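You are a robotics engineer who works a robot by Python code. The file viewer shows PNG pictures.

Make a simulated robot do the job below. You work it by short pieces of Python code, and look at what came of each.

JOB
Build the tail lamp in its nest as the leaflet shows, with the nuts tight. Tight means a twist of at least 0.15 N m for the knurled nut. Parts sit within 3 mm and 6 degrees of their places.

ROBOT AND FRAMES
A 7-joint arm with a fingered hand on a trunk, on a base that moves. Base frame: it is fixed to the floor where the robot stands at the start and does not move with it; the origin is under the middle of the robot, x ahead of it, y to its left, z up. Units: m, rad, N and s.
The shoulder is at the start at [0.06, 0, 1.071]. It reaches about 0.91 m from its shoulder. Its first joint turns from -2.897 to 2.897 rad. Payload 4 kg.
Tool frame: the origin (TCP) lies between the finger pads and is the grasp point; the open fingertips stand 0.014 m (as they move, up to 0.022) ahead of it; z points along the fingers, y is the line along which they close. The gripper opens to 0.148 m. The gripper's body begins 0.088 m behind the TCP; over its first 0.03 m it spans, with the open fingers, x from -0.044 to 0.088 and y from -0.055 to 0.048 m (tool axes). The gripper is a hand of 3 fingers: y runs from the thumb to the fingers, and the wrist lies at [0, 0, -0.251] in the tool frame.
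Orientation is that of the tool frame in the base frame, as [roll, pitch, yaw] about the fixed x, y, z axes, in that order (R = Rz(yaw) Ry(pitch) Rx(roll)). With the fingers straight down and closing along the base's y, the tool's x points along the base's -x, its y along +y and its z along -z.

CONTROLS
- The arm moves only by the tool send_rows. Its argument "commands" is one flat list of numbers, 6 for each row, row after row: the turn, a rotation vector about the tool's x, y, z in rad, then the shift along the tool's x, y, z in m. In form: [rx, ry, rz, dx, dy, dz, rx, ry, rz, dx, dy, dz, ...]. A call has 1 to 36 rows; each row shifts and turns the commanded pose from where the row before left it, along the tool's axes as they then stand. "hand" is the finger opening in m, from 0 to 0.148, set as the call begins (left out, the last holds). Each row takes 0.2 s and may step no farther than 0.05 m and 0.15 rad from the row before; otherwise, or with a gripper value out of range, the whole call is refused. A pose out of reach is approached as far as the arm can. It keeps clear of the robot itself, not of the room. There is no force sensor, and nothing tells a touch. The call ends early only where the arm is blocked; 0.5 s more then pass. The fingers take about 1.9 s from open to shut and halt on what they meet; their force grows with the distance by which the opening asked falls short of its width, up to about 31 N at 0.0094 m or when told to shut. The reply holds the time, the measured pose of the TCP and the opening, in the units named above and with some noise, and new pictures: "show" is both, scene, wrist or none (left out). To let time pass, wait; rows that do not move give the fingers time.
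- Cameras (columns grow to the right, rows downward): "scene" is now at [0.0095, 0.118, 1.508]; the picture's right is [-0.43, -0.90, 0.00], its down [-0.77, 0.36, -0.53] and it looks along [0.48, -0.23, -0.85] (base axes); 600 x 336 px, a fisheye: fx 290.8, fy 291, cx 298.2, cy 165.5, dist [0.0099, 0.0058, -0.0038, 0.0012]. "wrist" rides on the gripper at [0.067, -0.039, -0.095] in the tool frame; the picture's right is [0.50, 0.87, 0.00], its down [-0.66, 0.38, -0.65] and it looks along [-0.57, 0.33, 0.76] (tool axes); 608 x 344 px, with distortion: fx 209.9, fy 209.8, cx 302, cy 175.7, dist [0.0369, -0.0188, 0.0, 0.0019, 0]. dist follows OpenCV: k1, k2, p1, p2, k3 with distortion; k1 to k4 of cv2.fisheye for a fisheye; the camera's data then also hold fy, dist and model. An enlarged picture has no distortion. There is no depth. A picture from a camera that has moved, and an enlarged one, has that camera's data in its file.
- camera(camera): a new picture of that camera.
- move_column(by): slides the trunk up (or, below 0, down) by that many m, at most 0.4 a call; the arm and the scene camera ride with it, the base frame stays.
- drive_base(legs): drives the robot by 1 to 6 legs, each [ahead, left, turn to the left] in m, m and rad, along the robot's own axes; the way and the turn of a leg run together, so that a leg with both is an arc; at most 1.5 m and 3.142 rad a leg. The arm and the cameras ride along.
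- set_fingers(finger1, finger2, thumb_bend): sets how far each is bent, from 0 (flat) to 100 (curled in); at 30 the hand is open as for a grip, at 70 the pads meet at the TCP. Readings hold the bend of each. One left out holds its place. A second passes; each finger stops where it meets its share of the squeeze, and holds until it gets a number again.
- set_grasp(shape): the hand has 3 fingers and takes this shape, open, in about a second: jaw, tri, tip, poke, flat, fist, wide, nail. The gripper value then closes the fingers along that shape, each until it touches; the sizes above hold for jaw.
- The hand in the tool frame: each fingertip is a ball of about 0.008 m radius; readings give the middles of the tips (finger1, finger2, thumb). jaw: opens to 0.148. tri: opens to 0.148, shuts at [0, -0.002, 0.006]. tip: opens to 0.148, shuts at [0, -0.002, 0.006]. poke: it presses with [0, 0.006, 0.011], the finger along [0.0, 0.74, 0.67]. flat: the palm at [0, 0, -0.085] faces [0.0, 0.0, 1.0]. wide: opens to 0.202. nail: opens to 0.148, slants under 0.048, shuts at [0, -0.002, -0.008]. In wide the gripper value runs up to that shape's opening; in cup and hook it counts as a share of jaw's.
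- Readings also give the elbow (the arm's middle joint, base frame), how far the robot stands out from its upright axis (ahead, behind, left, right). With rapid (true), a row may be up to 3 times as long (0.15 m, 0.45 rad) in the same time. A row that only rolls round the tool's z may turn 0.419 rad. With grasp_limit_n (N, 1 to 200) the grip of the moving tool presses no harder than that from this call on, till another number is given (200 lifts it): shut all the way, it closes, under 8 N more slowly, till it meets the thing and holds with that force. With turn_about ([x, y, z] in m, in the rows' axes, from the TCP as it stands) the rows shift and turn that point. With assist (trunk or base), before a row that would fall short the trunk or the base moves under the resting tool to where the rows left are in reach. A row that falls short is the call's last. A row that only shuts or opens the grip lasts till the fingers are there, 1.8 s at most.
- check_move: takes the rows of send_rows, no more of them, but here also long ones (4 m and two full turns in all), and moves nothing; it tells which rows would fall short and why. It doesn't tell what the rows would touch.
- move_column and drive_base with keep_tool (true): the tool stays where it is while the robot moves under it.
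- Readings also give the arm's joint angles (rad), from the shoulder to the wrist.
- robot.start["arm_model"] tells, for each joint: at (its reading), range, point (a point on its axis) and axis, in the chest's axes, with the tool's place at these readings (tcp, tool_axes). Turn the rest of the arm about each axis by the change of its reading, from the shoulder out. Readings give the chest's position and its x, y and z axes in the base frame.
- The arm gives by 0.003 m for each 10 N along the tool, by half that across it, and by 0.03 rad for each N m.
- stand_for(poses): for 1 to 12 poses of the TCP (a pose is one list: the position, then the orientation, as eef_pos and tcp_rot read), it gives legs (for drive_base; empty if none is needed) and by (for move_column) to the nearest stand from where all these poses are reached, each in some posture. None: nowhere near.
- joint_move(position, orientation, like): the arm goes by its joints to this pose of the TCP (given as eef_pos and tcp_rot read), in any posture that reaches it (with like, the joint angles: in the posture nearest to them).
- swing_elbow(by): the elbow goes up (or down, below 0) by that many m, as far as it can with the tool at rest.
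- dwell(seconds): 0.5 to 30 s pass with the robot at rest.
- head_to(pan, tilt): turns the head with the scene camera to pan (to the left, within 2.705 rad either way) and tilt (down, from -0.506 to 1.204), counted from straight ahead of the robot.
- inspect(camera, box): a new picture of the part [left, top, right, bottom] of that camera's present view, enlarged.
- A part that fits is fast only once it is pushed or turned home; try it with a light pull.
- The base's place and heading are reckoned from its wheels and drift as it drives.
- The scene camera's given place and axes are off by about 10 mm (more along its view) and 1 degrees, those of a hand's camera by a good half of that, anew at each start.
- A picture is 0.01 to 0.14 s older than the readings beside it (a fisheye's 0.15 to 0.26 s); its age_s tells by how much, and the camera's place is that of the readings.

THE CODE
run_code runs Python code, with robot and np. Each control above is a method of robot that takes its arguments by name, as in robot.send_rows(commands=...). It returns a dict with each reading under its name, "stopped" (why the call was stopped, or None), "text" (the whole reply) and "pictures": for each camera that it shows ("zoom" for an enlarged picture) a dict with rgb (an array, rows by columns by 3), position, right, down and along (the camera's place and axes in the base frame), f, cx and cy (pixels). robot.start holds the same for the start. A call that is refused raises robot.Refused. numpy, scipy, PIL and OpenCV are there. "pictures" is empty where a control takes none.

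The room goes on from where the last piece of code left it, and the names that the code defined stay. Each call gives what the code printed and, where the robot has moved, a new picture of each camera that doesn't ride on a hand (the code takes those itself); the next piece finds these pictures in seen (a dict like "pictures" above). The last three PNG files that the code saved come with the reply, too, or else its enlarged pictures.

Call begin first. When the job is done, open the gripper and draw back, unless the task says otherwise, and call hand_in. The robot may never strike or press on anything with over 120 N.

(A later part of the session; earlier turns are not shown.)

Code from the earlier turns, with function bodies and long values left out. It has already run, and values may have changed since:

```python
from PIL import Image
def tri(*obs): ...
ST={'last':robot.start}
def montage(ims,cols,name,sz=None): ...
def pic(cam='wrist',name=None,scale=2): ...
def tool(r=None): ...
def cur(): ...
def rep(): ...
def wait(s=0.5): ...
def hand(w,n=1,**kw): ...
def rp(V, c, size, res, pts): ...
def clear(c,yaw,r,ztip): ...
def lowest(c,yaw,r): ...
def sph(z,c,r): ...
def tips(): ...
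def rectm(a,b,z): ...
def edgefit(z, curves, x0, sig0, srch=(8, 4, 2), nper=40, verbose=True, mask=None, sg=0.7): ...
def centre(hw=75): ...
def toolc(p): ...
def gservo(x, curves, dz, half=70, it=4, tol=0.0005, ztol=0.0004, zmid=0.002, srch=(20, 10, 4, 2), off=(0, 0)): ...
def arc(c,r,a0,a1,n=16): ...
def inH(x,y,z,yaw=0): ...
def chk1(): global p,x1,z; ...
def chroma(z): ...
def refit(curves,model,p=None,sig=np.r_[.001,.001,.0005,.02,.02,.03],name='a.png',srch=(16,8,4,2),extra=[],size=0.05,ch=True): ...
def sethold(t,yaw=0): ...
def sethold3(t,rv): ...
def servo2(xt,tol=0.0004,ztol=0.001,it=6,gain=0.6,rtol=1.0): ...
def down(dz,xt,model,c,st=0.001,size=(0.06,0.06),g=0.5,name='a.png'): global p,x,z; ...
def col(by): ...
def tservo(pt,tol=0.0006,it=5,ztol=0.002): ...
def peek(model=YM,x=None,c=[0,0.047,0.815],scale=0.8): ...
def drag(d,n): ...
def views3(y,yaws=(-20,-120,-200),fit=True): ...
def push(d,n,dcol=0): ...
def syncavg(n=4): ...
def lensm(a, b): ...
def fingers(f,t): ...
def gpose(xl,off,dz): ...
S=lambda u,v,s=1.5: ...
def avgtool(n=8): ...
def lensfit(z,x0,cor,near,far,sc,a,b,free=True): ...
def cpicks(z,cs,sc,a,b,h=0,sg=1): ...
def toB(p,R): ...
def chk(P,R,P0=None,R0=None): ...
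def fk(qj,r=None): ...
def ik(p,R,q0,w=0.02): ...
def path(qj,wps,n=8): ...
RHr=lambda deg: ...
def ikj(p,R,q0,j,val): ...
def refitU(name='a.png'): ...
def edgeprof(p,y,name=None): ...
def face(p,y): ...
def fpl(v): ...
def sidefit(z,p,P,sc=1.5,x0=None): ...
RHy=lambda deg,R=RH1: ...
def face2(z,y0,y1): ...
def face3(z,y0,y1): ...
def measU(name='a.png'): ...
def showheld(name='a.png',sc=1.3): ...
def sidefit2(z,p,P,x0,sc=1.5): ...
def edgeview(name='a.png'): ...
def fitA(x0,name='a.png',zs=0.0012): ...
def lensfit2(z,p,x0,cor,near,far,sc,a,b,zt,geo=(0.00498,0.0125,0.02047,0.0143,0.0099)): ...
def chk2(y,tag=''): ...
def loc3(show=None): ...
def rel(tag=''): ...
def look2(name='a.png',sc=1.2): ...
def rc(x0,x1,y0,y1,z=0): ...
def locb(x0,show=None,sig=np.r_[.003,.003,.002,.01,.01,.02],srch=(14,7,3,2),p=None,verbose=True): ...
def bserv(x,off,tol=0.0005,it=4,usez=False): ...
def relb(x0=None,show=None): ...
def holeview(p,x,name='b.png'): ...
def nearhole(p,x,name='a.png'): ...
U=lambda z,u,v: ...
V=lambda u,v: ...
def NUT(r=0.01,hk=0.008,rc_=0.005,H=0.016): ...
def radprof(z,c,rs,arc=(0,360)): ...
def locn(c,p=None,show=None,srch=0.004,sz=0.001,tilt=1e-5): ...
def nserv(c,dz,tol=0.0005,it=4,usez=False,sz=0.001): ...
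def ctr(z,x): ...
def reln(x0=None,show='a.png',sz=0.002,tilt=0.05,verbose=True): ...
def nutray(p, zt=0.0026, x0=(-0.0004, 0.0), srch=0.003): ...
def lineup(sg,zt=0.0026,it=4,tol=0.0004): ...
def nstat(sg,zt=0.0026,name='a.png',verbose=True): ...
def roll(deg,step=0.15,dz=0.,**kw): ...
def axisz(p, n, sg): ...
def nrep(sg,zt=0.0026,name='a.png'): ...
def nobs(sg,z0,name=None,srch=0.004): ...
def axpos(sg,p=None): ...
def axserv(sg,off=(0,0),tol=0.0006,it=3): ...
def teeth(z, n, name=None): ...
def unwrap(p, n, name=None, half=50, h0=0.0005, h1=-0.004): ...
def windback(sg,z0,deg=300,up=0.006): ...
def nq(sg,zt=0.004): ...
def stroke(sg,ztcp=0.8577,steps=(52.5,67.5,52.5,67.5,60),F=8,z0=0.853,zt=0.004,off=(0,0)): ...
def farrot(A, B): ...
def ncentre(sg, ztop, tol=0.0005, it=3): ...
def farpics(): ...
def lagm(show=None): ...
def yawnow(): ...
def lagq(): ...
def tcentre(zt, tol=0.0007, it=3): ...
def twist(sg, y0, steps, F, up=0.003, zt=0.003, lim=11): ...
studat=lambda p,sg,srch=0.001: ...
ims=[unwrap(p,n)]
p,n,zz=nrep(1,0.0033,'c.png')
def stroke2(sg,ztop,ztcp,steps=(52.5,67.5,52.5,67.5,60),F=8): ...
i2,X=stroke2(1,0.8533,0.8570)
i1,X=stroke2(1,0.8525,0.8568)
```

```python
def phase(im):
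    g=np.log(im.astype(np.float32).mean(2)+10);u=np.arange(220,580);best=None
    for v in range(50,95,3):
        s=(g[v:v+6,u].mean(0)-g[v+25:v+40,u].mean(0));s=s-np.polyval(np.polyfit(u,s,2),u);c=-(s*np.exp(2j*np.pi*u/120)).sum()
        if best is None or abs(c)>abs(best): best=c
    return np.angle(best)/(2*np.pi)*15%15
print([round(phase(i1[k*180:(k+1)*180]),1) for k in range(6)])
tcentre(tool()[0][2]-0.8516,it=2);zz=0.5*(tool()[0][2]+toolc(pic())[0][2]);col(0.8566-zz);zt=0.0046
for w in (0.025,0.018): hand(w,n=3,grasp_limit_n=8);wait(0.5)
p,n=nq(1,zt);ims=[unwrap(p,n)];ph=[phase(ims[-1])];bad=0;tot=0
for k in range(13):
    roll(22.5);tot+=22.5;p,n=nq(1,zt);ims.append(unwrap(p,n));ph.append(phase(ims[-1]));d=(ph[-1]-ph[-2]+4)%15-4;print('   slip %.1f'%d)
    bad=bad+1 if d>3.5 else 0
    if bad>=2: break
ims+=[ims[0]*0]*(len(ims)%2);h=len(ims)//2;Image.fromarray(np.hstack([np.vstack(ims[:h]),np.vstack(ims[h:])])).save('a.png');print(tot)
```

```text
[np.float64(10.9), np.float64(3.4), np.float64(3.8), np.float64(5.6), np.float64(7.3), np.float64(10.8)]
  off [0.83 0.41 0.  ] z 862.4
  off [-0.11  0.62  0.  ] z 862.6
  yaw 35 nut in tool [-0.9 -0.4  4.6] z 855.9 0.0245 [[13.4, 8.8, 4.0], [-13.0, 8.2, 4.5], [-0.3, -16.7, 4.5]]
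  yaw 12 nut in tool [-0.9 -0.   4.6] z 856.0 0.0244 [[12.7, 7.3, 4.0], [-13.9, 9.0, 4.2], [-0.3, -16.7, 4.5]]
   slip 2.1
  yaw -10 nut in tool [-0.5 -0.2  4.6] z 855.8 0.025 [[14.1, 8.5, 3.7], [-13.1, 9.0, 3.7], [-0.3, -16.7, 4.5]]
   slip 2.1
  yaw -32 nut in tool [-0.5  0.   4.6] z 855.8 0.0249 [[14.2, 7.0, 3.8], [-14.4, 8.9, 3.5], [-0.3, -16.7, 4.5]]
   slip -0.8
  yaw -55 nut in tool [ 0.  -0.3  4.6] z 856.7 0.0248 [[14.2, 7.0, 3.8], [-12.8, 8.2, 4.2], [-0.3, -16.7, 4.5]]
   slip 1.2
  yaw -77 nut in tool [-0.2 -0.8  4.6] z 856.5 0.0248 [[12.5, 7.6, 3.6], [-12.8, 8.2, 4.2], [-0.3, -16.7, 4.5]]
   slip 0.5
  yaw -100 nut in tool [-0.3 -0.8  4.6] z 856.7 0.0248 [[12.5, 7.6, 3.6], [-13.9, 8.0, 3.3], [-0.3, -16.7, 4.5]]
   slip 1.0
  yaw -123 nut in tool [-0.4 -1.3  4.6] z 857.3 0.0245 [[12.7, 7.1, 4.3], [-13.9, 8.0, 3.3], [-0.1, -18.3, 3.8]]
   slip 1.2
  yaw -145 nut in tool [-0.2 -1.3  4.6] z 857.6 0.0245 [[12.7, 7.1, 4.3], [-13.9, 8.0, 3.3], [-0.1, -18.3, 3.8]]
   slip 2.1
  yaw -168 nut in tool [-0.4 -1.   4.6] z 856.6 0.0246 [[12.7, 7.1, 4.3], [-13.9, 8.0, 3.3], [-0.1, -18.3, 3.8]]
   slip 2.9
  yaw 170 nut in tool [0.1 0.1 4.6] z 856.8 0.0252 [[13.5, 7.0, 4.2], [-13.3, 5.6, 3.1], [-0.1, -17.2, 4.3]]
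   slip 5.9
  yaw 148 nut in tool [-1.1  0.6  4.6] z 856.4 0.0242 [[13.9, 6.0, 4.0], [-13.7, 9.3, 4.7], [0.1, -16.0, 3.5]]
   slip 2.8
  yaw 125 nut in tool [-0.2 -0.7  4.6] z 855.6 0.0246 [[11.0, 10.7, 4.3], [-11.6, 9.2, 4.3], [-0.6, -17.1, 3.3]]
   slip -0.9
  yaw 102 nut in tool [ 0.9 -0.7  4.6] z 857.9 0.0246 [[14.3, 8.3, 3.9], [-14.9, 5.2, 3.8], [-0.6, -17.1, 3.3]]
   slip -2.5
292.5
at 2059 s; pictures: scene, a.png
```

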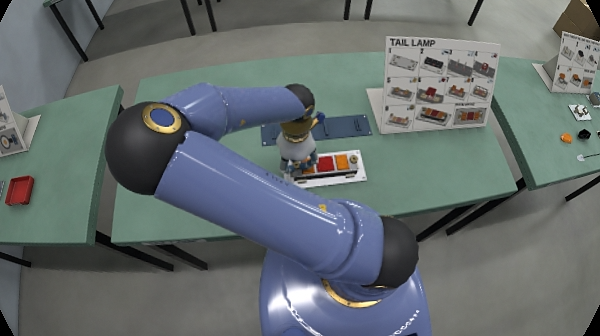

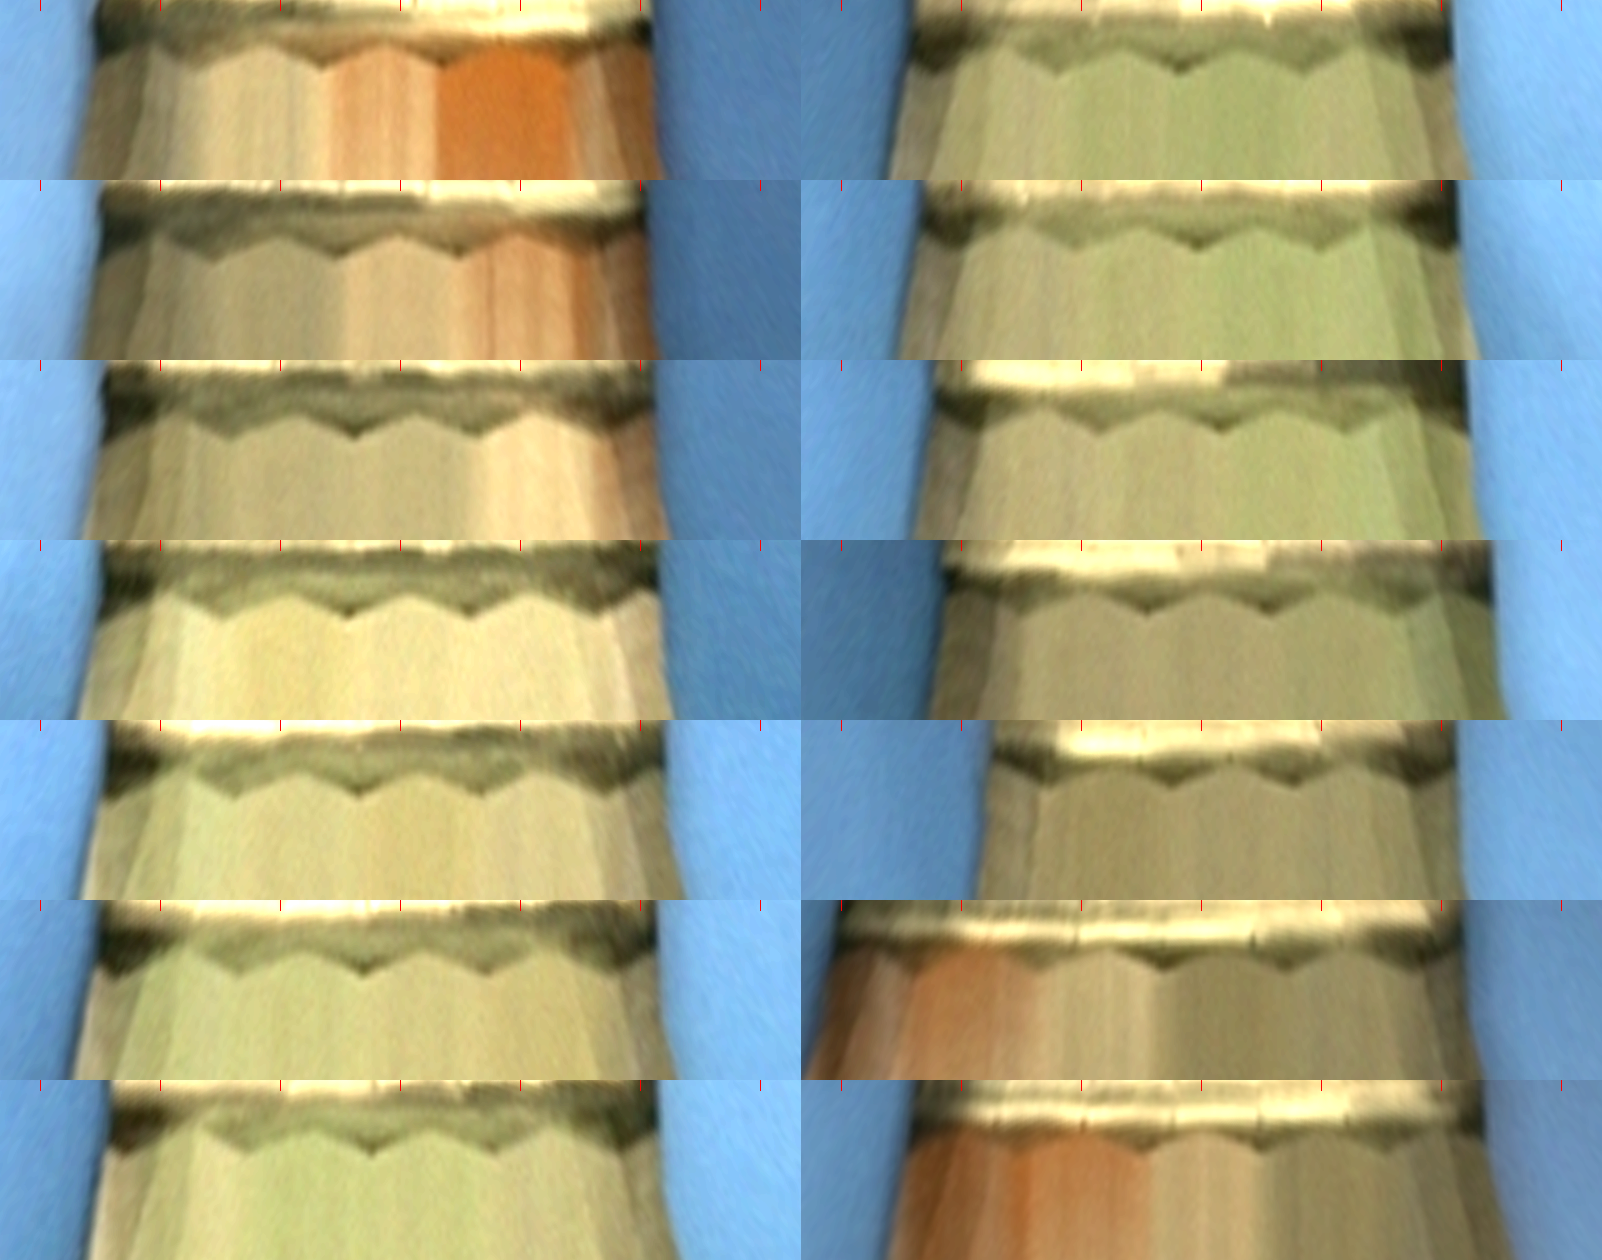

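```python
hand(0.034,n=3);wait(0.5);o=[nobs(1,0.8512)];col(0.006)
for d in (110,100):
    roll(-d,step=0.25);o.append(nobs(1,0.8512,'b.png'))
X,e=tri(*o);print('NUT TOP',(X+[0,0,0.0004])*1000,e*1000)
hand(0.026,n=2);wait(0.5);tcentre(tool()[0][2]-0.8512,it=2);lagm('a.png');lagm();rep();print(ST['last']['fingertips'],ST['last']['trunk travel left (down, up)'])
```

```text
obs top z 850.96 side 0.05 score 0.80 TCP-stud [  1.21  -1.98 858.39] yaw 102 j7 2.058
no marks
obs top z 850.38 side 0.77 score 0.89 TCP-stud [  0.     0.94 862.15] yaw -148 j7 0.23
obs top z 851.80 side -0.07 score 0.89 TCP-stud [ -1.46  -0.31 862.45] yaw -48 j7 -1.264
NUT TOP [  0.8923  78.3065 851.0565] [0.42   0.4351 0.0834]
  off [0.41 0.35 0.  ] z 862.4
    lag cam [ 7.9  0.9 -4.7] read [ 4.6 -2.  -5.4]
    lag cam [ 8.1  0.9 -4.5] read [ 4.6 -2.  -5.4]
t 2069.0 T [0.0005 0.0772 0.8624] err [ 1.2 -1.5 -2.7] rot [ 5. -2. -5.] w 0.0279 bend [63.0, 63.0, 62.0] j7 -1.262
[[0.0182, 0.0099, 0.0048], [-0.018, 0.0102, 0.0045], [0.0004, -0.0216, 0.006]] [-0.559, 0.031]
at 2069 s; pictures: scene, b.png, a.png
```

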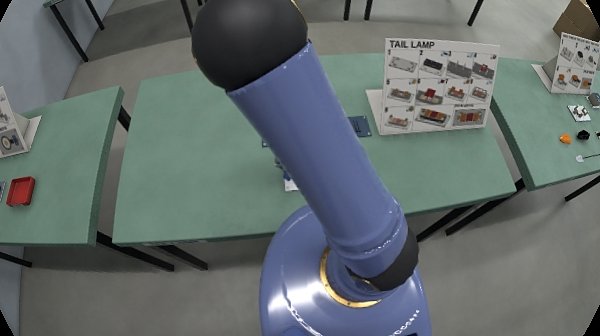

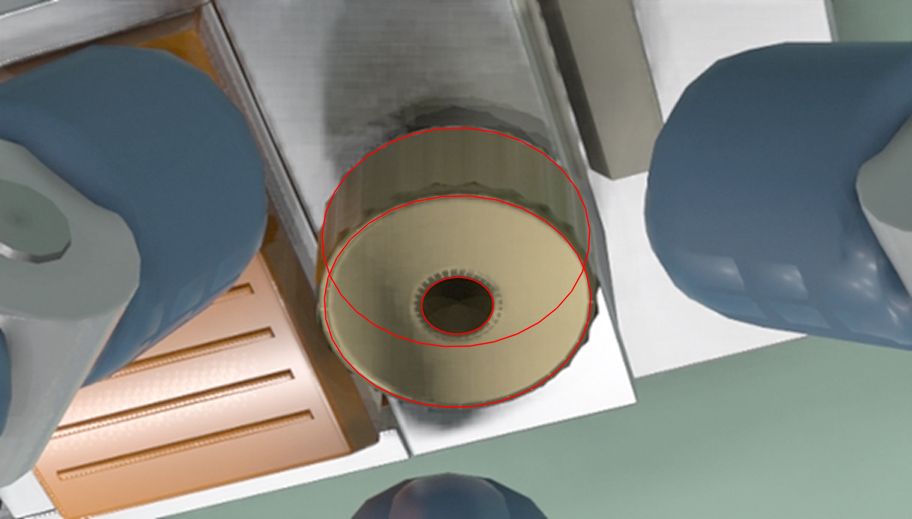

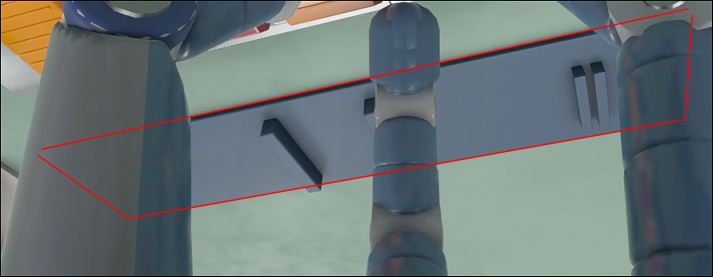

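```python
BOXES=[[0,272,112,340],[496,272,608,340],[335,285,385,340],[225,285,275,340]]
def farpics(): return [robot.inspect(camera='wrist',box=b)['pictures']['zoom'] for b in BOXES[:2]]
def twist2(sg,y0,steps,F,ztcp=0.8533,ztop=0.8512):
    d=(yawnow()-y0-3+180)%360-180;roll(d,step=0.1);roll(3,step=0.04);hand(0.0235,n=2);wait(0.5)
    tcentre(0.5*(tool()[0][2]+toolc(pic())[0][2])-ztop,it=2,tol=0.0008);zz=0.5*(tool()[0][2]+toolc(pic())[0][2]);up=zz-ztcp;zt=ztcp-ztop
    col(-up);p,n=nq(sg,zt)
    hand(0.016,n=2,grasp_limit_n=F);hand(0.0,n=3,grasp_limit_n=F);wait(0.6);p,n=nq(sg,zt);ims=[unwrap(p,n)];ph=[phase(ims[0])];f0=np.array(ST['last']['fingertips']);tot=0
    for d in steps:
        roll(d,step=0.04);tot+=d;p,n=nq(sg,zt);ims.append(unwrap(p,n));ph.append(phase(ims[-1]))
        if np.linalg.norm(np.array(ST['last']['fingertips'])-f0,axis=1).max()>0.0042: print('  a tip slides');break
    A=farpics();l=lagq();r=robot.set_fingers(finger1=64,finger2=64,thumb_bend=64);ST['last']=r;wait(0.8);B=farpics();l2=lagq();w=farrot(A,B)
    sl=((np.diff(ph)+4)%15-4);print('slip per step',sl.round(1),'nut turned ~%.0f'%(tot-sl.sum()),'| spring-back far',w,'stand %.1f'%(l-l2),'=> %.2f N m'%(w[0][2]/30))
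    p,n=nq(sg,zt);ims.append(unwrap(p,n));col(0.005);hand(0.0235,n=2,grasp_limit_n=8);wait(0.5);montage([q['rgb'] for q in B],2,'c.png',(500,304));return np.vstack(ims)
i1=twist2(1,-51,(5,5,5,5),22);Image.fromarray(i1).save('a.png')
```

```text
off [0.95 0.18 0.  ] z 861.4
  off [-0.64  0.41  0.  ] z 862.4
  yaw -51 nut in tool [0.5 1.1 2.1] z 857.6 0.0246 [[17.8, 9.6, 4.6], [-17.0, 10.2, 5.8], [0.2, -18.0, 4.9]]
  yaw -51 nut in tool [-1.3  1.6  2.1] z 853.9 0.0236 [[13.9, 6.7, 5.4], [-14.1, 7.9, 4.4], [0.3, -14.0, 3.7]]
  yaw -56 nut in tool [-1.3  1.6  2.1] z 853.8 0.0236 [[14.5, 5.5, 4.4], [-12.5, 8.2, 4.1], [0.3, -14.0, 3.7]]
  yaw -61 nut in tool [-1.6  1.7  2.1] z 853.7 0.0236 [[13.6, 6.7, 4.1], [-13.8, 8.0, 3.7], [0.3, -14.0, 3.7]]
  yaw -66 nut in tool [-1.7  1.7  2.1] z 853.2 0.0234 [[12.9, 8.2, 3.7], [-14.4, 7.9, 4.4], [0.3, -14.0, 3.7]]
  yaw -71 nut in tool [-1.2  1.5  2.1] z 853.5 0.0234 [[12.9, 8.2, 3.7], [-14.4, 7.9, 4.4], [0.3, -14.0, 3.7]]
slip per step [ 3.6 -1.5 -1.3  3.2] nut turned ~16 | spring-back far (array([-0.65, -2.26,  3.56]), 27, np.float64(0.09)) stand 4.0 => 0.12 N m
  yaw -71 nut in tool [-0.1  1.5  2.1] z 853.5 0.0162 [[17.2, 10.0, 4.2], [-16.0, 9.2, 3.0], [-0.1, -16.0, 2.9]]
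at 2089 s; pictures: scene, c.png, a.png
```

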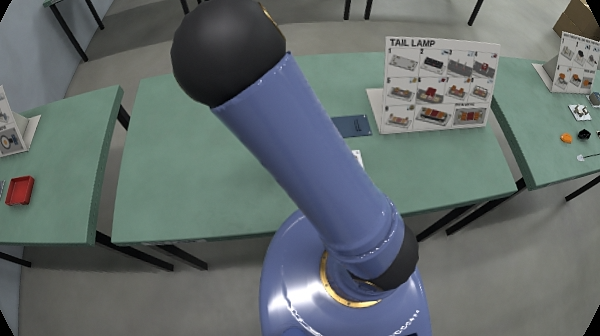

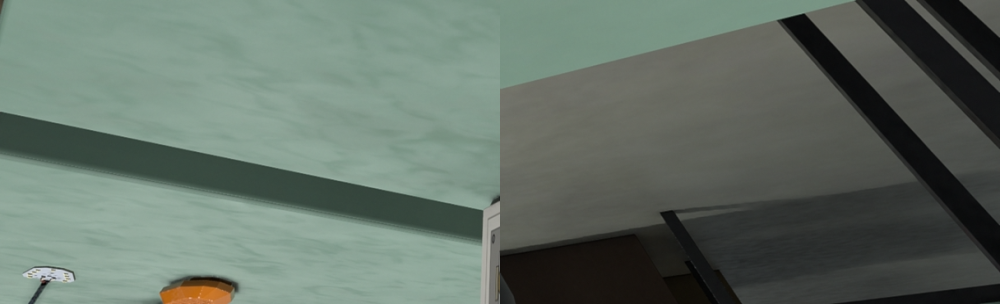

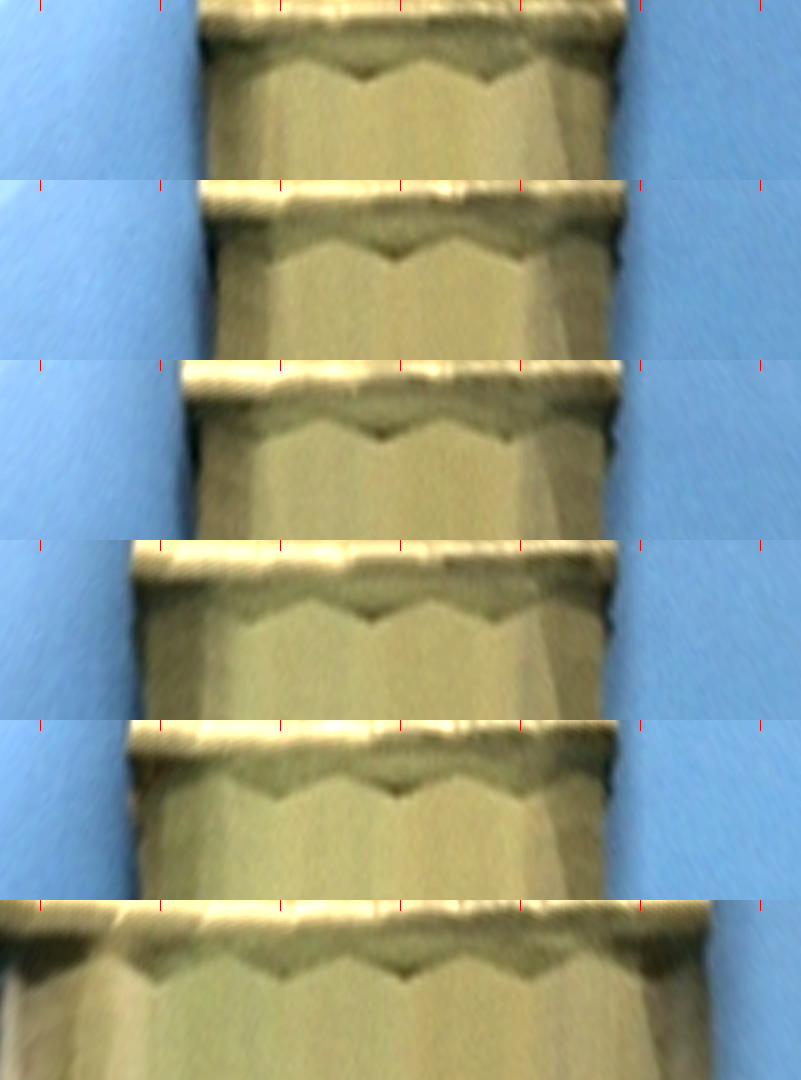

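```python
ims=[twist2(1,-55,(5,5,5,4),25,ztcp=0.8536) for k in range(2)]
h=max(i.shape[0] for i in ims);Image.fromarray(np.hstack([np.pad(i,((0,h-i.shape[0]),(0,0),(0,0))) for i in ims])).save('a.png')
```

```text
off [-0.77 -0.07  0.  ] z 857.6
  yaw -55 nut in tool [-0.7  0.4  2.4] z 854.4 0.0235 [[16.7, 10.2, 6.6], [-17.1, 9.9, 6.6], [-0.1, -18.3, 5.3]]
  yaw -55 nut in tool [-1.   1.1  2.4] z 853.0 0.022 [[14.2, 6.8, 4.3], [-13.0, 7.2, 4.7], [0.0, -15.1, 4.2]]
  yaw -60 nut in tool [-1.9  1.5  2.4] z 853.8 0.0221 [[13.0, 7.0, 4.0], [-13.6, 7.6, 4.6], [0.6, -15.1, 3.8]]
  yaw -65 nut in tool [-2.2  1.5  2.4] z 853.7 0.0217 [[13.2, 5.8, 4.0], [-13.0, 9.2, 4.4], [0.6, -15.1, 3.8]]
  yaw -70 nut in tool [-2.4  1.7  2.4] z 853.4 0.0218 [[13.0, 7.3, 2.9], [-13.0, 9.2, 4.4], [0.6, -15.1, 3.8]]
  yaw -74 nut in tool [-2.5  1.8  2.4] z 853.2 0.0218 [[13.0, 7.3, 2.9], [-14.2, 8.1, 5.0], [0.6, -15.1, 3.8]]
slip per step [ 5.6  4.5  0.2 -1. ] nut turned ~10 | spring-back far (array([ 0.15, -1.56,  3.37]), 38, np.float64(0.05)) stand 3.9 => 0.11 N m
  yaw -74 nut in tool [-0.2  0.6  2.4] z 855.3 0.0162 [[18.0, 9.9, 4.2], [-19.8, 10.5, 3.0], [0.4, -16.0, 2.5]]
  off [-0.95  1.42  0.  ] z 860.2
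  off [0.06 0.13 0.  ] z 858.9
  yaw -55 nut in tool [-1.5  0.2  2.4] z 853.5 0.0244 [[16.9, 9.5, 5.2], [-17.4, 10.7, 5.8], [-0.3, -18.6, 5.0]]
  yaw -55 nut in tool [-1.6  1.2  2.4] z 852.2 0.022 [[12.8, 8.5, 3.9], [-14.4, 6.2, 4.3], [0.0, -15.3, 4.4]]
  yaw -60 nut in tool [-1.5  1.5  2.4] z 852.8 0.0224 [[14.5, 7.3, 4.1], [-13.5, 8.4, 3.8], [0.0, -15.3, 4.4]]
  yaw -65 nut in tool [-2.3  2.   2.4] z 852.3 0.0234 [[13.0, 7.0, 4.6], [-13.5, 8.4, 3.8], [0.0, -15.3, 4.4]]
  yaw -70 nut in tool [-3.5  2.1  2.4] z 853.0 0.0223 [[11.5, 5.5, 4.1], [-14.3, 8.7, 4.6], [-0.1, -13.6, 2.7]]
  yaw -74 nut in tool [-4.1  2.1  2.4] z 852.6 0.0223 [[11.9, 6.6, 4.4], [-14.3, 8.5, 5.1], [-0.1, -13.6, 2.7]]
slip per step [5.3 5.  4.5 2. ] nut turned ~2 | spring-back far (array([0.47, 0.62, 4.04]), 41, np.float64(0.05)) stand -0.2 => 0.13 N m
  yaw -74 nut in tool [-2.8  0.8  2.4] z 853.3 0.0194 [[18.2, 11.0, 2.6], [-16.9, 12.2, 3.6], [0.0, -19.5, 6.4]]
at 2126 s; pictures: scene, c.png, a.png
```

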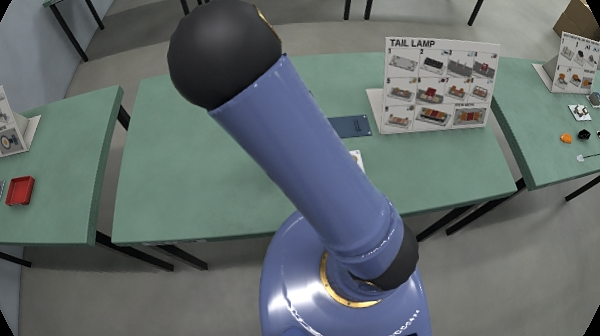

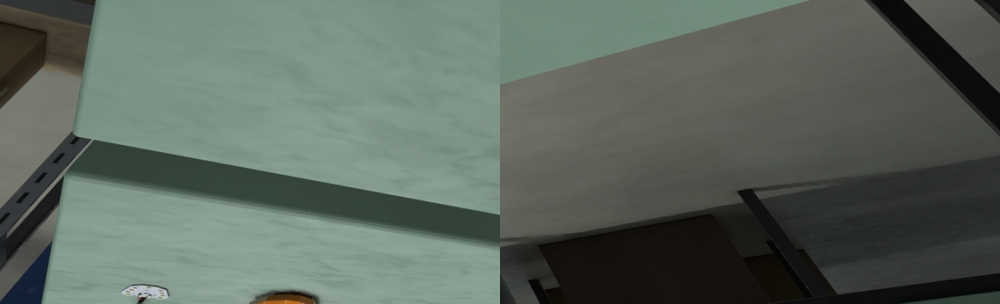

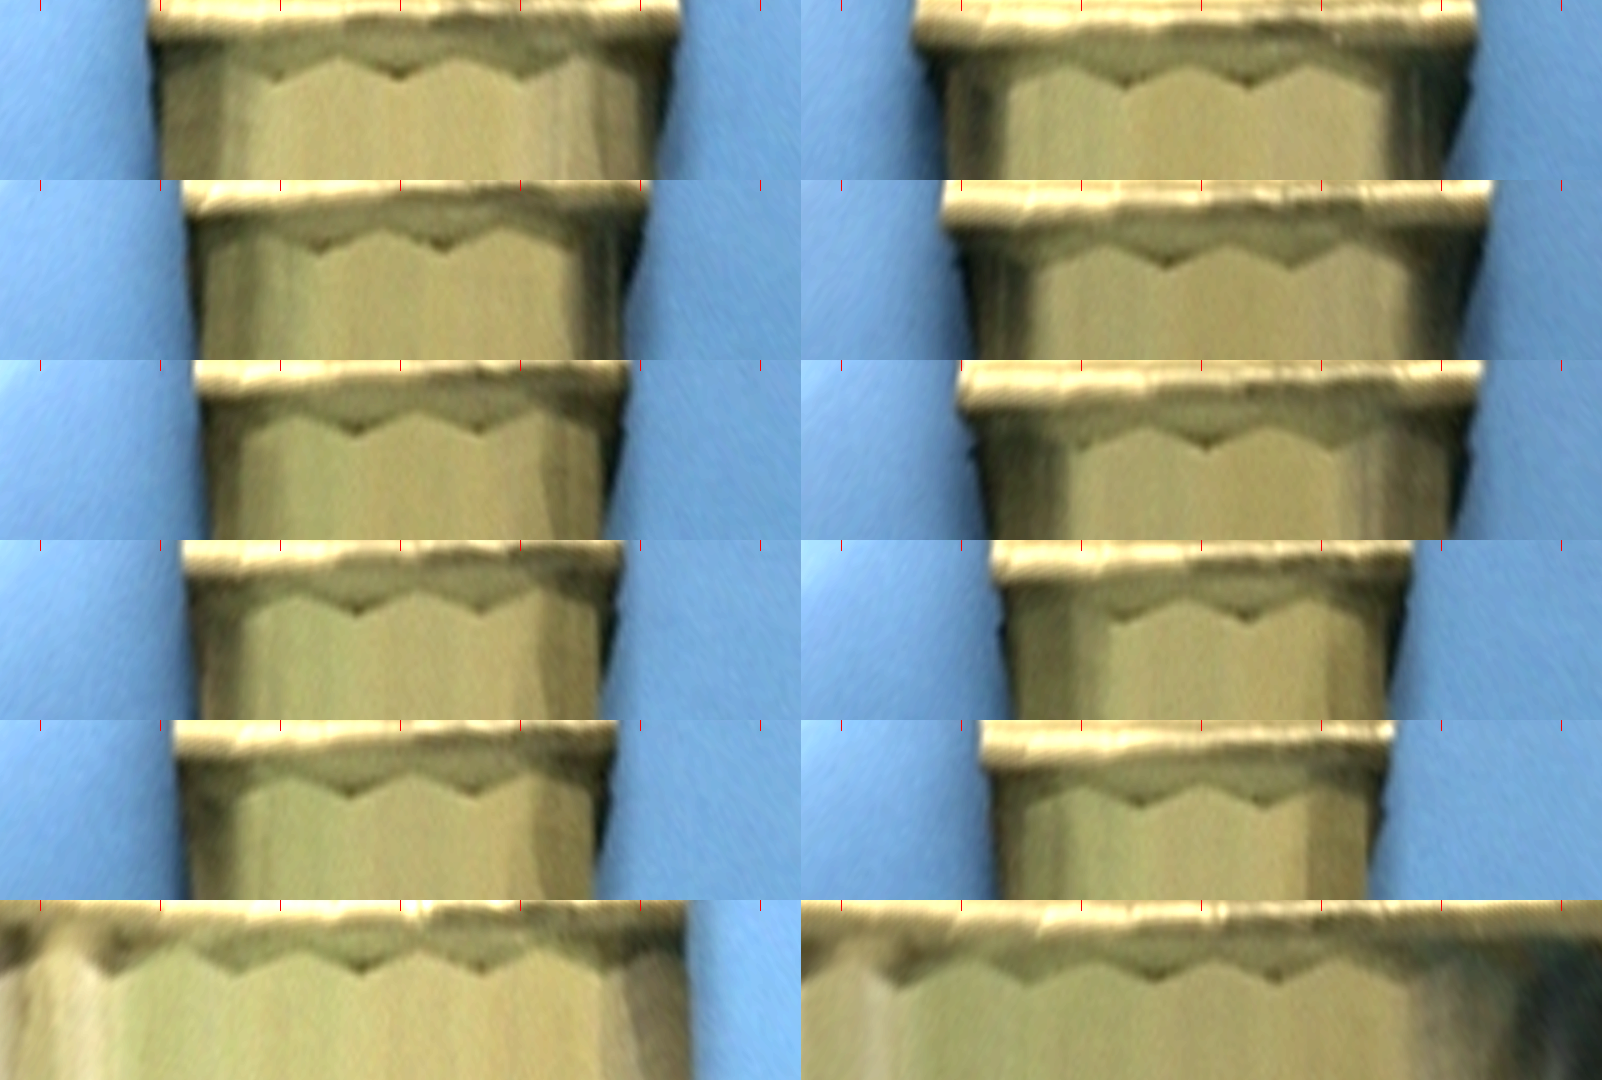

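```python
col(0.004);hand(0.028,n=2);roll(-70,step=0.2);roll(-72,step=0.15);rep();print(ST['last']['joint angles'],yawnow())
tcentre(tool()[0][2]-0.8512,it=2);lagm('a.png');lagm();p=pic('wrist','w.png')
```

```text
Traceback (most recent call last):
  File "code293", line 1, in <module>
    col(0.004);hand(0.028,n=2);roll(-70,step=0.2);roll(-72,step=0.15);rep();print(ST['last']['joint angles'],yawnow())
                                                  ~~~~^^^^^^^^^^^^^^^
  File "code251", line 3, in roll
    assert abs(j7+np.radians(deg))<2.95,('wrist limit',j7)
           ^^^^^^^^^^^^^^^^^^^^^^^^^^^^
AssertionError: ('wrist limit', -1.841)
at 2131 s; pictures: scene
```

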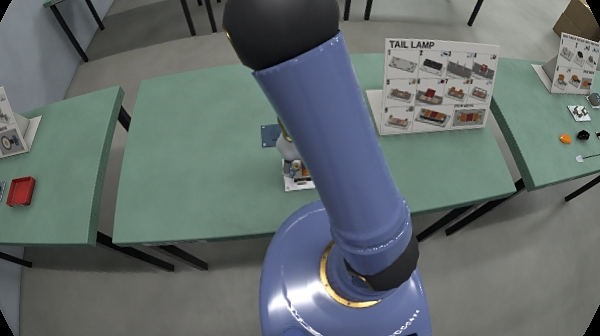

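```python
for d in (40,16,10,6):
    roll(-d,step=0.15);print(yawnow(),ST['last']['joint angles'])
tcentre(tool()[0][2]-0.8512,it=2);lagm('a.png');lagm();p=pic('wrist','w.png');rep()
```

```text
36.000000000000036 [-0.576, 0.48, -0.328, 2.379, 0.468, 0.333, -2.337]
52.00000000000003 [-0.522, 0.473, -0.272, 2.381, 0.4, 0.323, -2.552]
62.000000000000014 [-0.478, 0.468, -0.225, 2.379, 0.332, 0.316, -2.665]
68.0 [-0.412, 0.461, -0.152, 2.379, 0.222, 0.311, -2.662]
  off [-0.63 -1.21  0.  ] z 863.3
  off [-0.41 -0.78  0.  ] z 863.2
  off [0.51 0.19 0.  ] z 862.9
    lag cam [  0.7 -11.8  -8.2] read [  0.5  -4.1 -11.1]
    lag cam [  0.6 -13.   -8.3] read [  0.5  -4.1 -11.1]
t 2138.4 T [-0.0012  0.0772  0.8615] err [ 0.1 -1.2 -4. ] rot [  0.  -4. -11.] w 0.0268 bend [62.0, 62.0, 63.0] j7 -2.663
at 2138 s; pictures: scene, a.png, w.png
```

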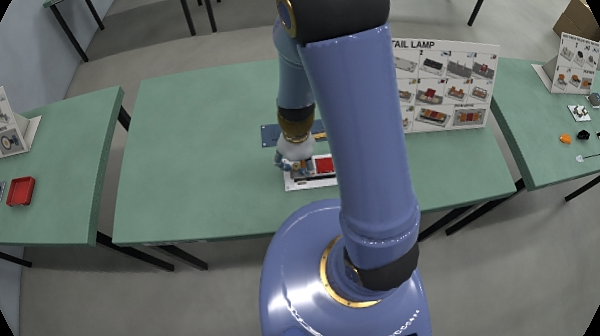

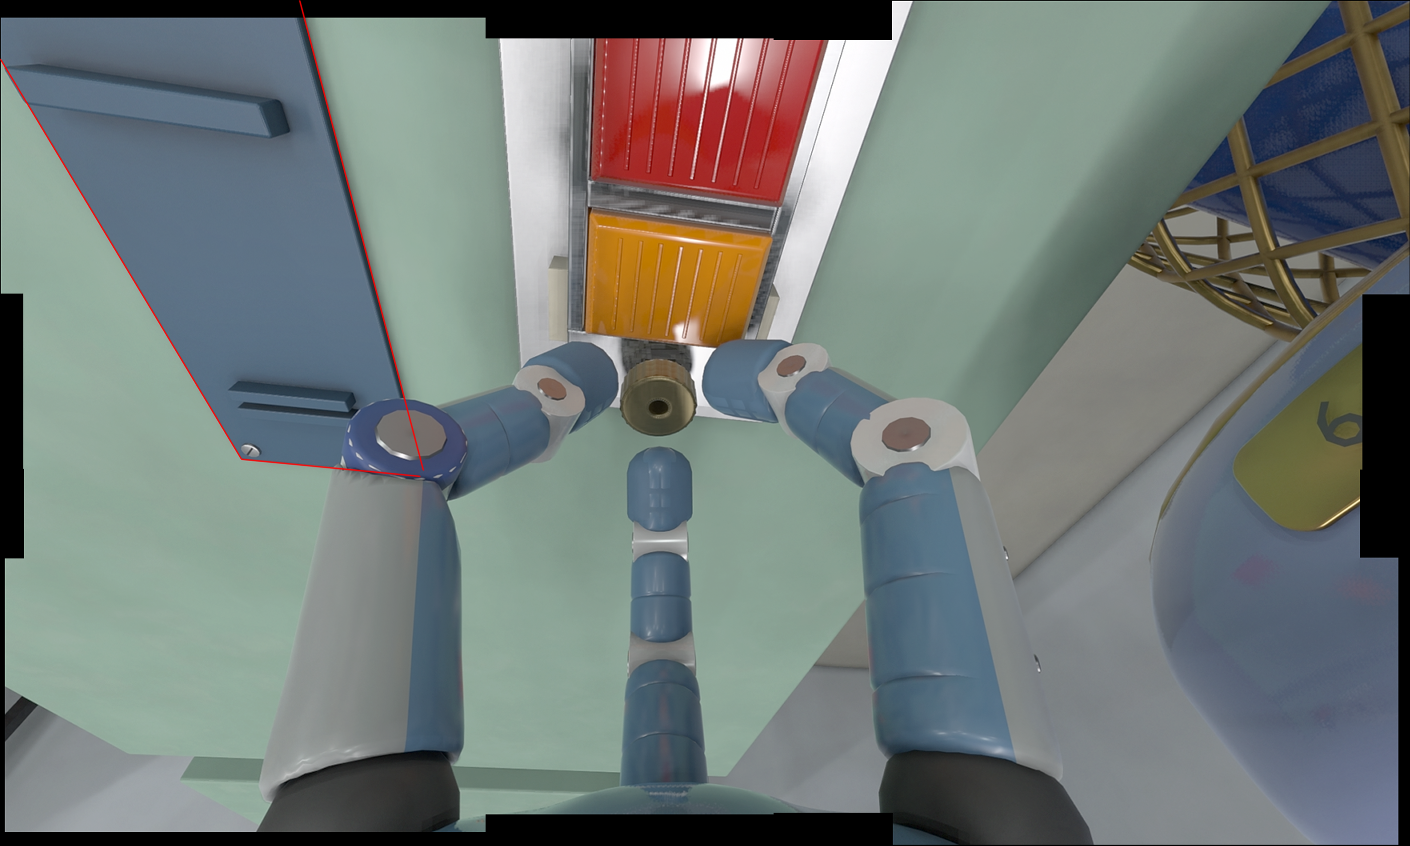

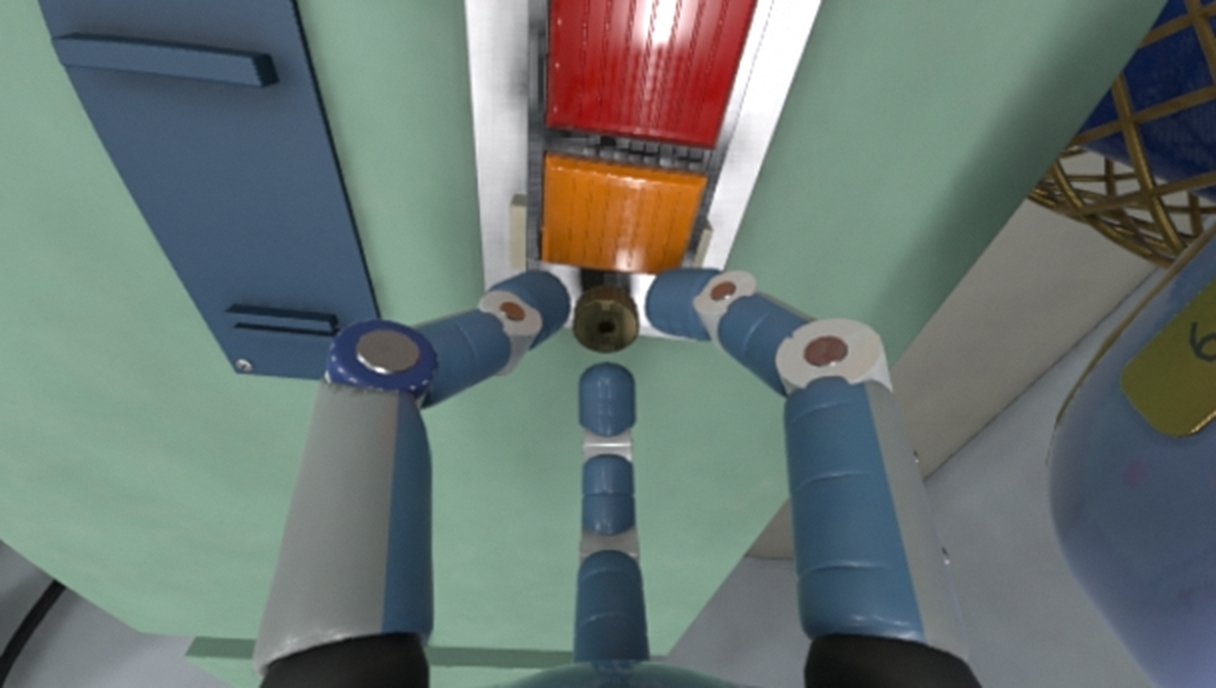

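```python
def twist3(sg,y0,steps,F,ztcp=0.8533,ztop=0.8512,guard=0.0042):
    d=(yawnow()-y0+180)%360-180
    if abs(d)>0.3: roll(d,step=0.1)
    hand(0.0235,n=2);wait(0.5)
    tcentre(0.5*(tool()[0][2]+toolc(pic())[0][2])-ztop,it=2,tol=0.0008);zz=0.5*(tool()[0][2]+toolc(pic())[0][2]);up=zz-ztcp;zt=ztcp-ztop
    col(-up);p,n=nq(sg,zt)
    hand(0.016,n=2,grasp_limit_n=F);hand(0.0,n=3,grasp_limit_n=F);wait(0.6);p,n=nq(sg,zt);ims=[unwrap(p,n)];ph=[phase(ims[0])];f0=np.array(ST['last']['fingertips']);tot=0
    for d in steps:
        roll(d,step=0.04);tot+=d;p,n=nq(sg,zt);ims.append(unwrap(p,n));ph.append(phase(ims[-1]))
        if np.linalg.norm(np.array(ST['last']['fingertips'])-f0,axis=1).max()>guard: print('  a tip slides');break
    l=lagq();r=robot.set_fingers(finger1=64,finger2=64,thumb_bend=64);ST['last']=r;wait(0.8);l2=lagq()
    p,n=nq(sg,zt);ims.append(unwrap(p,n));col(0.005);wait(0.5);l3=lagq();hand(0.0235,n=2,grasp_limit_n=8);wait(0.5)
    sl=((np.diff(ph)+4)%15-4);print('phase0 %.1f slip per step'%ph[0],sl.round(1),'nut turned ~%.0f'%(tot-sl.sum()),'| spring-back %.1f (raised %.1f) => %.2f N m'%(l-l2,l-l3,(l-l2)/30))
    return np.vstack(ims)
def side(ims,name='a.png'): h=max(i.shape[0] for i in ims);Image.fromarray(np.hstack([np.pad(i,((0,h-i.shape[0]),(0,0),(0,0))) for i in ims])).save(name)
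side([twist3(1,67,(5,5,4,4,4),31,ztcp=0.8532)])
```

```text
off [1.   0.17 0.  ] z 862.3
  off [1.   0.17 0.  ] z 862.3
  off [-1.16 -0.46  0.  ] z 861.7
  yaw 67 nut in tool [0.6 1.2 2. ] z 854.6 0.0225 [[16.1, 10.0, 4.8], [-17.5, 10.3, 6.1], [-0.5, -19.4, 6.1]]
  yaw 67 nut in tool [-0.8  1.8  2. ] z 852.8 0.0205 [[14.3, 7.6, 3.8], [-12.7, 6.9, 5.3], [-0.2, -14.9, 4.0]]
  yaw 62 nut in tool [-1.   1.8  2. ] z 852.8 0.0208 [[13.9, 7.3, 3.6], [-12.7, 7.5, 4.9], [-0.2, -14.9, 4.0]]
  yaw 57 nut in tool [-1.4  2.3  2. ] z 852.4 0.0215 [[14.4, 6.7, 4.0], [-12.3, 9.2, 4.1], [0.8, -13.4, 4.1]]
  yaw 53 nut in tool [-1.6  2.2  2. ] z 852.6 0.0216 [[14.4, 6.7, 4.0], [-12.9, 8.0, 4.0], [0.8, -13.4, 4.1]]
  yaw 49 nut in tool [-2.1  2.2  2. ] z 853.1 0.0215 [[13.2, 8.3, 3.5], [-13.5, 6.6, 4.9], [0.8, -13.4, 4.1]]
  yaw 45 nut in tool [-1.4  2.   2. ] z 853.1 0.0215 [[13.2, 8.3, 3.5], [-12.9, 7.0, 4.2], [0.8, -13.4, 4.1]]
  yaw 45 nut in tool [-1.   1.6  2. ] z 853.3 0.0153 [[16.4, 9.1, 3.9], [-15.8, 9.5, 4.0], [0.2, -16.3, 3.4]]
phase0 7.2 slip per step [ 5.4  3.8 -2.7 -3.3  1.3] nut turned ~18 | spring-back 7.0 (raised 7.5) => 0.23 N m
at 2159 s; pictures: scene, a.png
```

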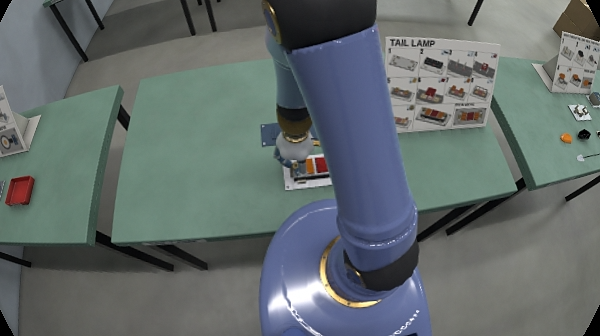

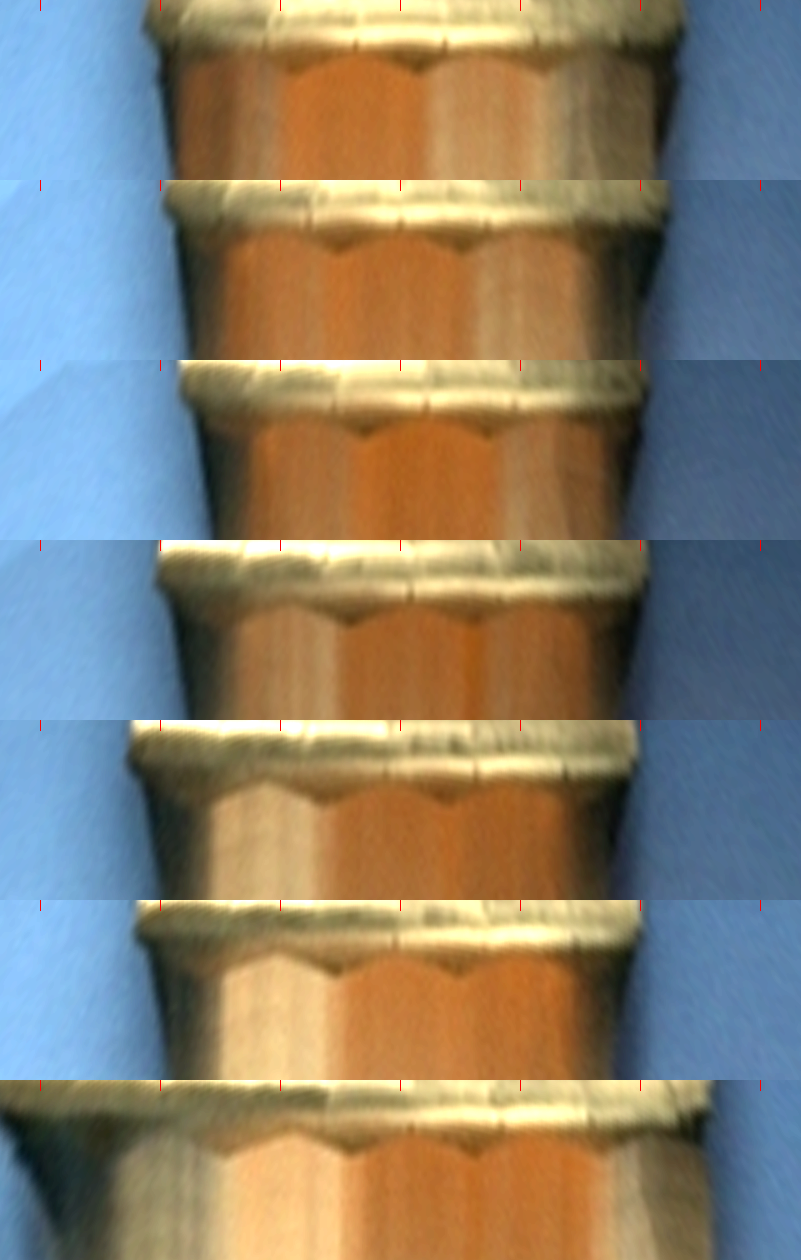

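```python
side([twist3(1,67,(5,5,4,4,3),31,ztcp=0.8534) for k in range(2)])
```

```text
off [-1.34 -0.88  0.  ] z 856.8
  off [0.28 0.02 0.  ] z 857.6
  yaw 67 nut in tool [-0.3  0.1  2.2] z 853.7 0.0236 [[15.0, 10.7, 5.5], [-16.9, 10.2, 6.0], [-0.3, -20.4, 5.8]]
  yaw 67 nut in tool [-0.6  1.4  2.2] z 853.2 0.0209 [[13.7, 7.8, 3.7], [-13.1, 6.8, 3.9], [0.6, -15.0, 3.6]]
  yaw 62 nut in tool [-0.4  1.6  2.2] z 852.9 0.021 [[14.2, 8.4, 5.1], [-12.4, 7.3, 4.2], [0.6, -15.0, 3.6]]
  yaw 57 nut in tool [0.4 1.6 2.2] z 851.7 0.021 [[15.3, 7.1, 5.1], [-9.5, 8.0, 3.5], [0.6, -15.0, 3.6]]
  yaw 53 nut in tool [-0.   1.6  2.2] z 851.6 0.021 [[15.3, 7.1, 5.1], [-11.5, 7.6, 3.7], [0.6, -15.0, 3.6]]
  yaw 49 nut in tool [-0.2  1.6  2.2] z 853.8 0.0209 [[14.1, 7.4, 5.4], [-11.3, 6.7, 3.4], [0.6, -15.0, 3.6]]
  yaw 46 nut in tool [-0.5  1.6  2.2] z 853.6 0.0209 [[14.0, 7.4, 3.3], [-11.3, 6.7, 3.4], [0.6, -15.0, 3.6]]
  yaw 46 nut in tool [-0.2  0.7  2.2] z 853.9 0.0159 [[16.9, 9.9, 5.1], [-16.3, 9.6, 3.8], [-0.3, -15.6, 3.2]]
phase0 7.5 slip per step [ 4.4  4.7 -1.  -1.6 -0.9] nut turned ~15 | spring-back 5.9 (raised 5.7) => 0.20 N m
  off [ 0.59 -0.61  0.  ] z 856.9
  off [ 0.59 -0.56  0.  ] z 856.9
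  off [-0.32  0.66  0.  ] z 856.9
  yaw 67 nut in tool [-0.2  1.5  2.2] z 854.2 0.0256 [[15.9, 9.5, 5.5], [-16.8, 10.1, 6.6], [0.0, -20.0, 5.7]]
  yaw 67 nut in tool [-2.   0.4  2.2] z 853.0 0.024 [[11.4, 8.9, 3.7], [-12.9, 7.6, 4.6], [0.4, -15.3, 3.0]]
  yaw 62 nut in tool [-1.4  0.2  2.2] z 853.4 0.0241 [[13.3, 8.2, 4.0], [-11.9, 8.3, 4.9], [-0.7, -16.2, 2.9]]
  yaw 57 nut in tool [-1.4  0.2  2.2] z 853.4 0.0241 [[13.1, 6.2, 4.1], [-11.9, 8.3, 4.9], [-0.7, -16.2, 2.9]]
  yaw 53 nut in tool [-1.5  0.3  2.2] z 853.5 0.0241 [[13.7, 6.5, 4.9], [-11.9, 8.3, 4.9], [-0.7, -16.2, 2.9]]
  yaw 49 nut in tool [-1.5 -0.1  2.2] z 853.0 0.0241 [[12.3, 6.1, 3.7], [-13.3, 7.1, 4.4], [0.0, -16.2, 3.8]]
  yaw 46 nut in tool [0.7 0.7 2.2] z 853.9 0.0227 [[9.1, 11.2, 4.2], [-8.7, -11.3, -3.8], [-0.9, -11.1, 1.2]]
  a tip slides
  yaw 46 nut in tool [2.7 0.7 2.2] z 856.6 0.0201 [[14.1, 14.0, 5.0], [-16.4, 9.9, 5.4], [-0.2, -18.7, 7.3]]
phase0 9.8 slip per step [ 5.   3.8 -2.1 -0.9  2.7] nut turned ~12 | spring-back 3.3 (raised 2.2) => 0.11 N m
at 2200 s; pictures: scene, a.png
```

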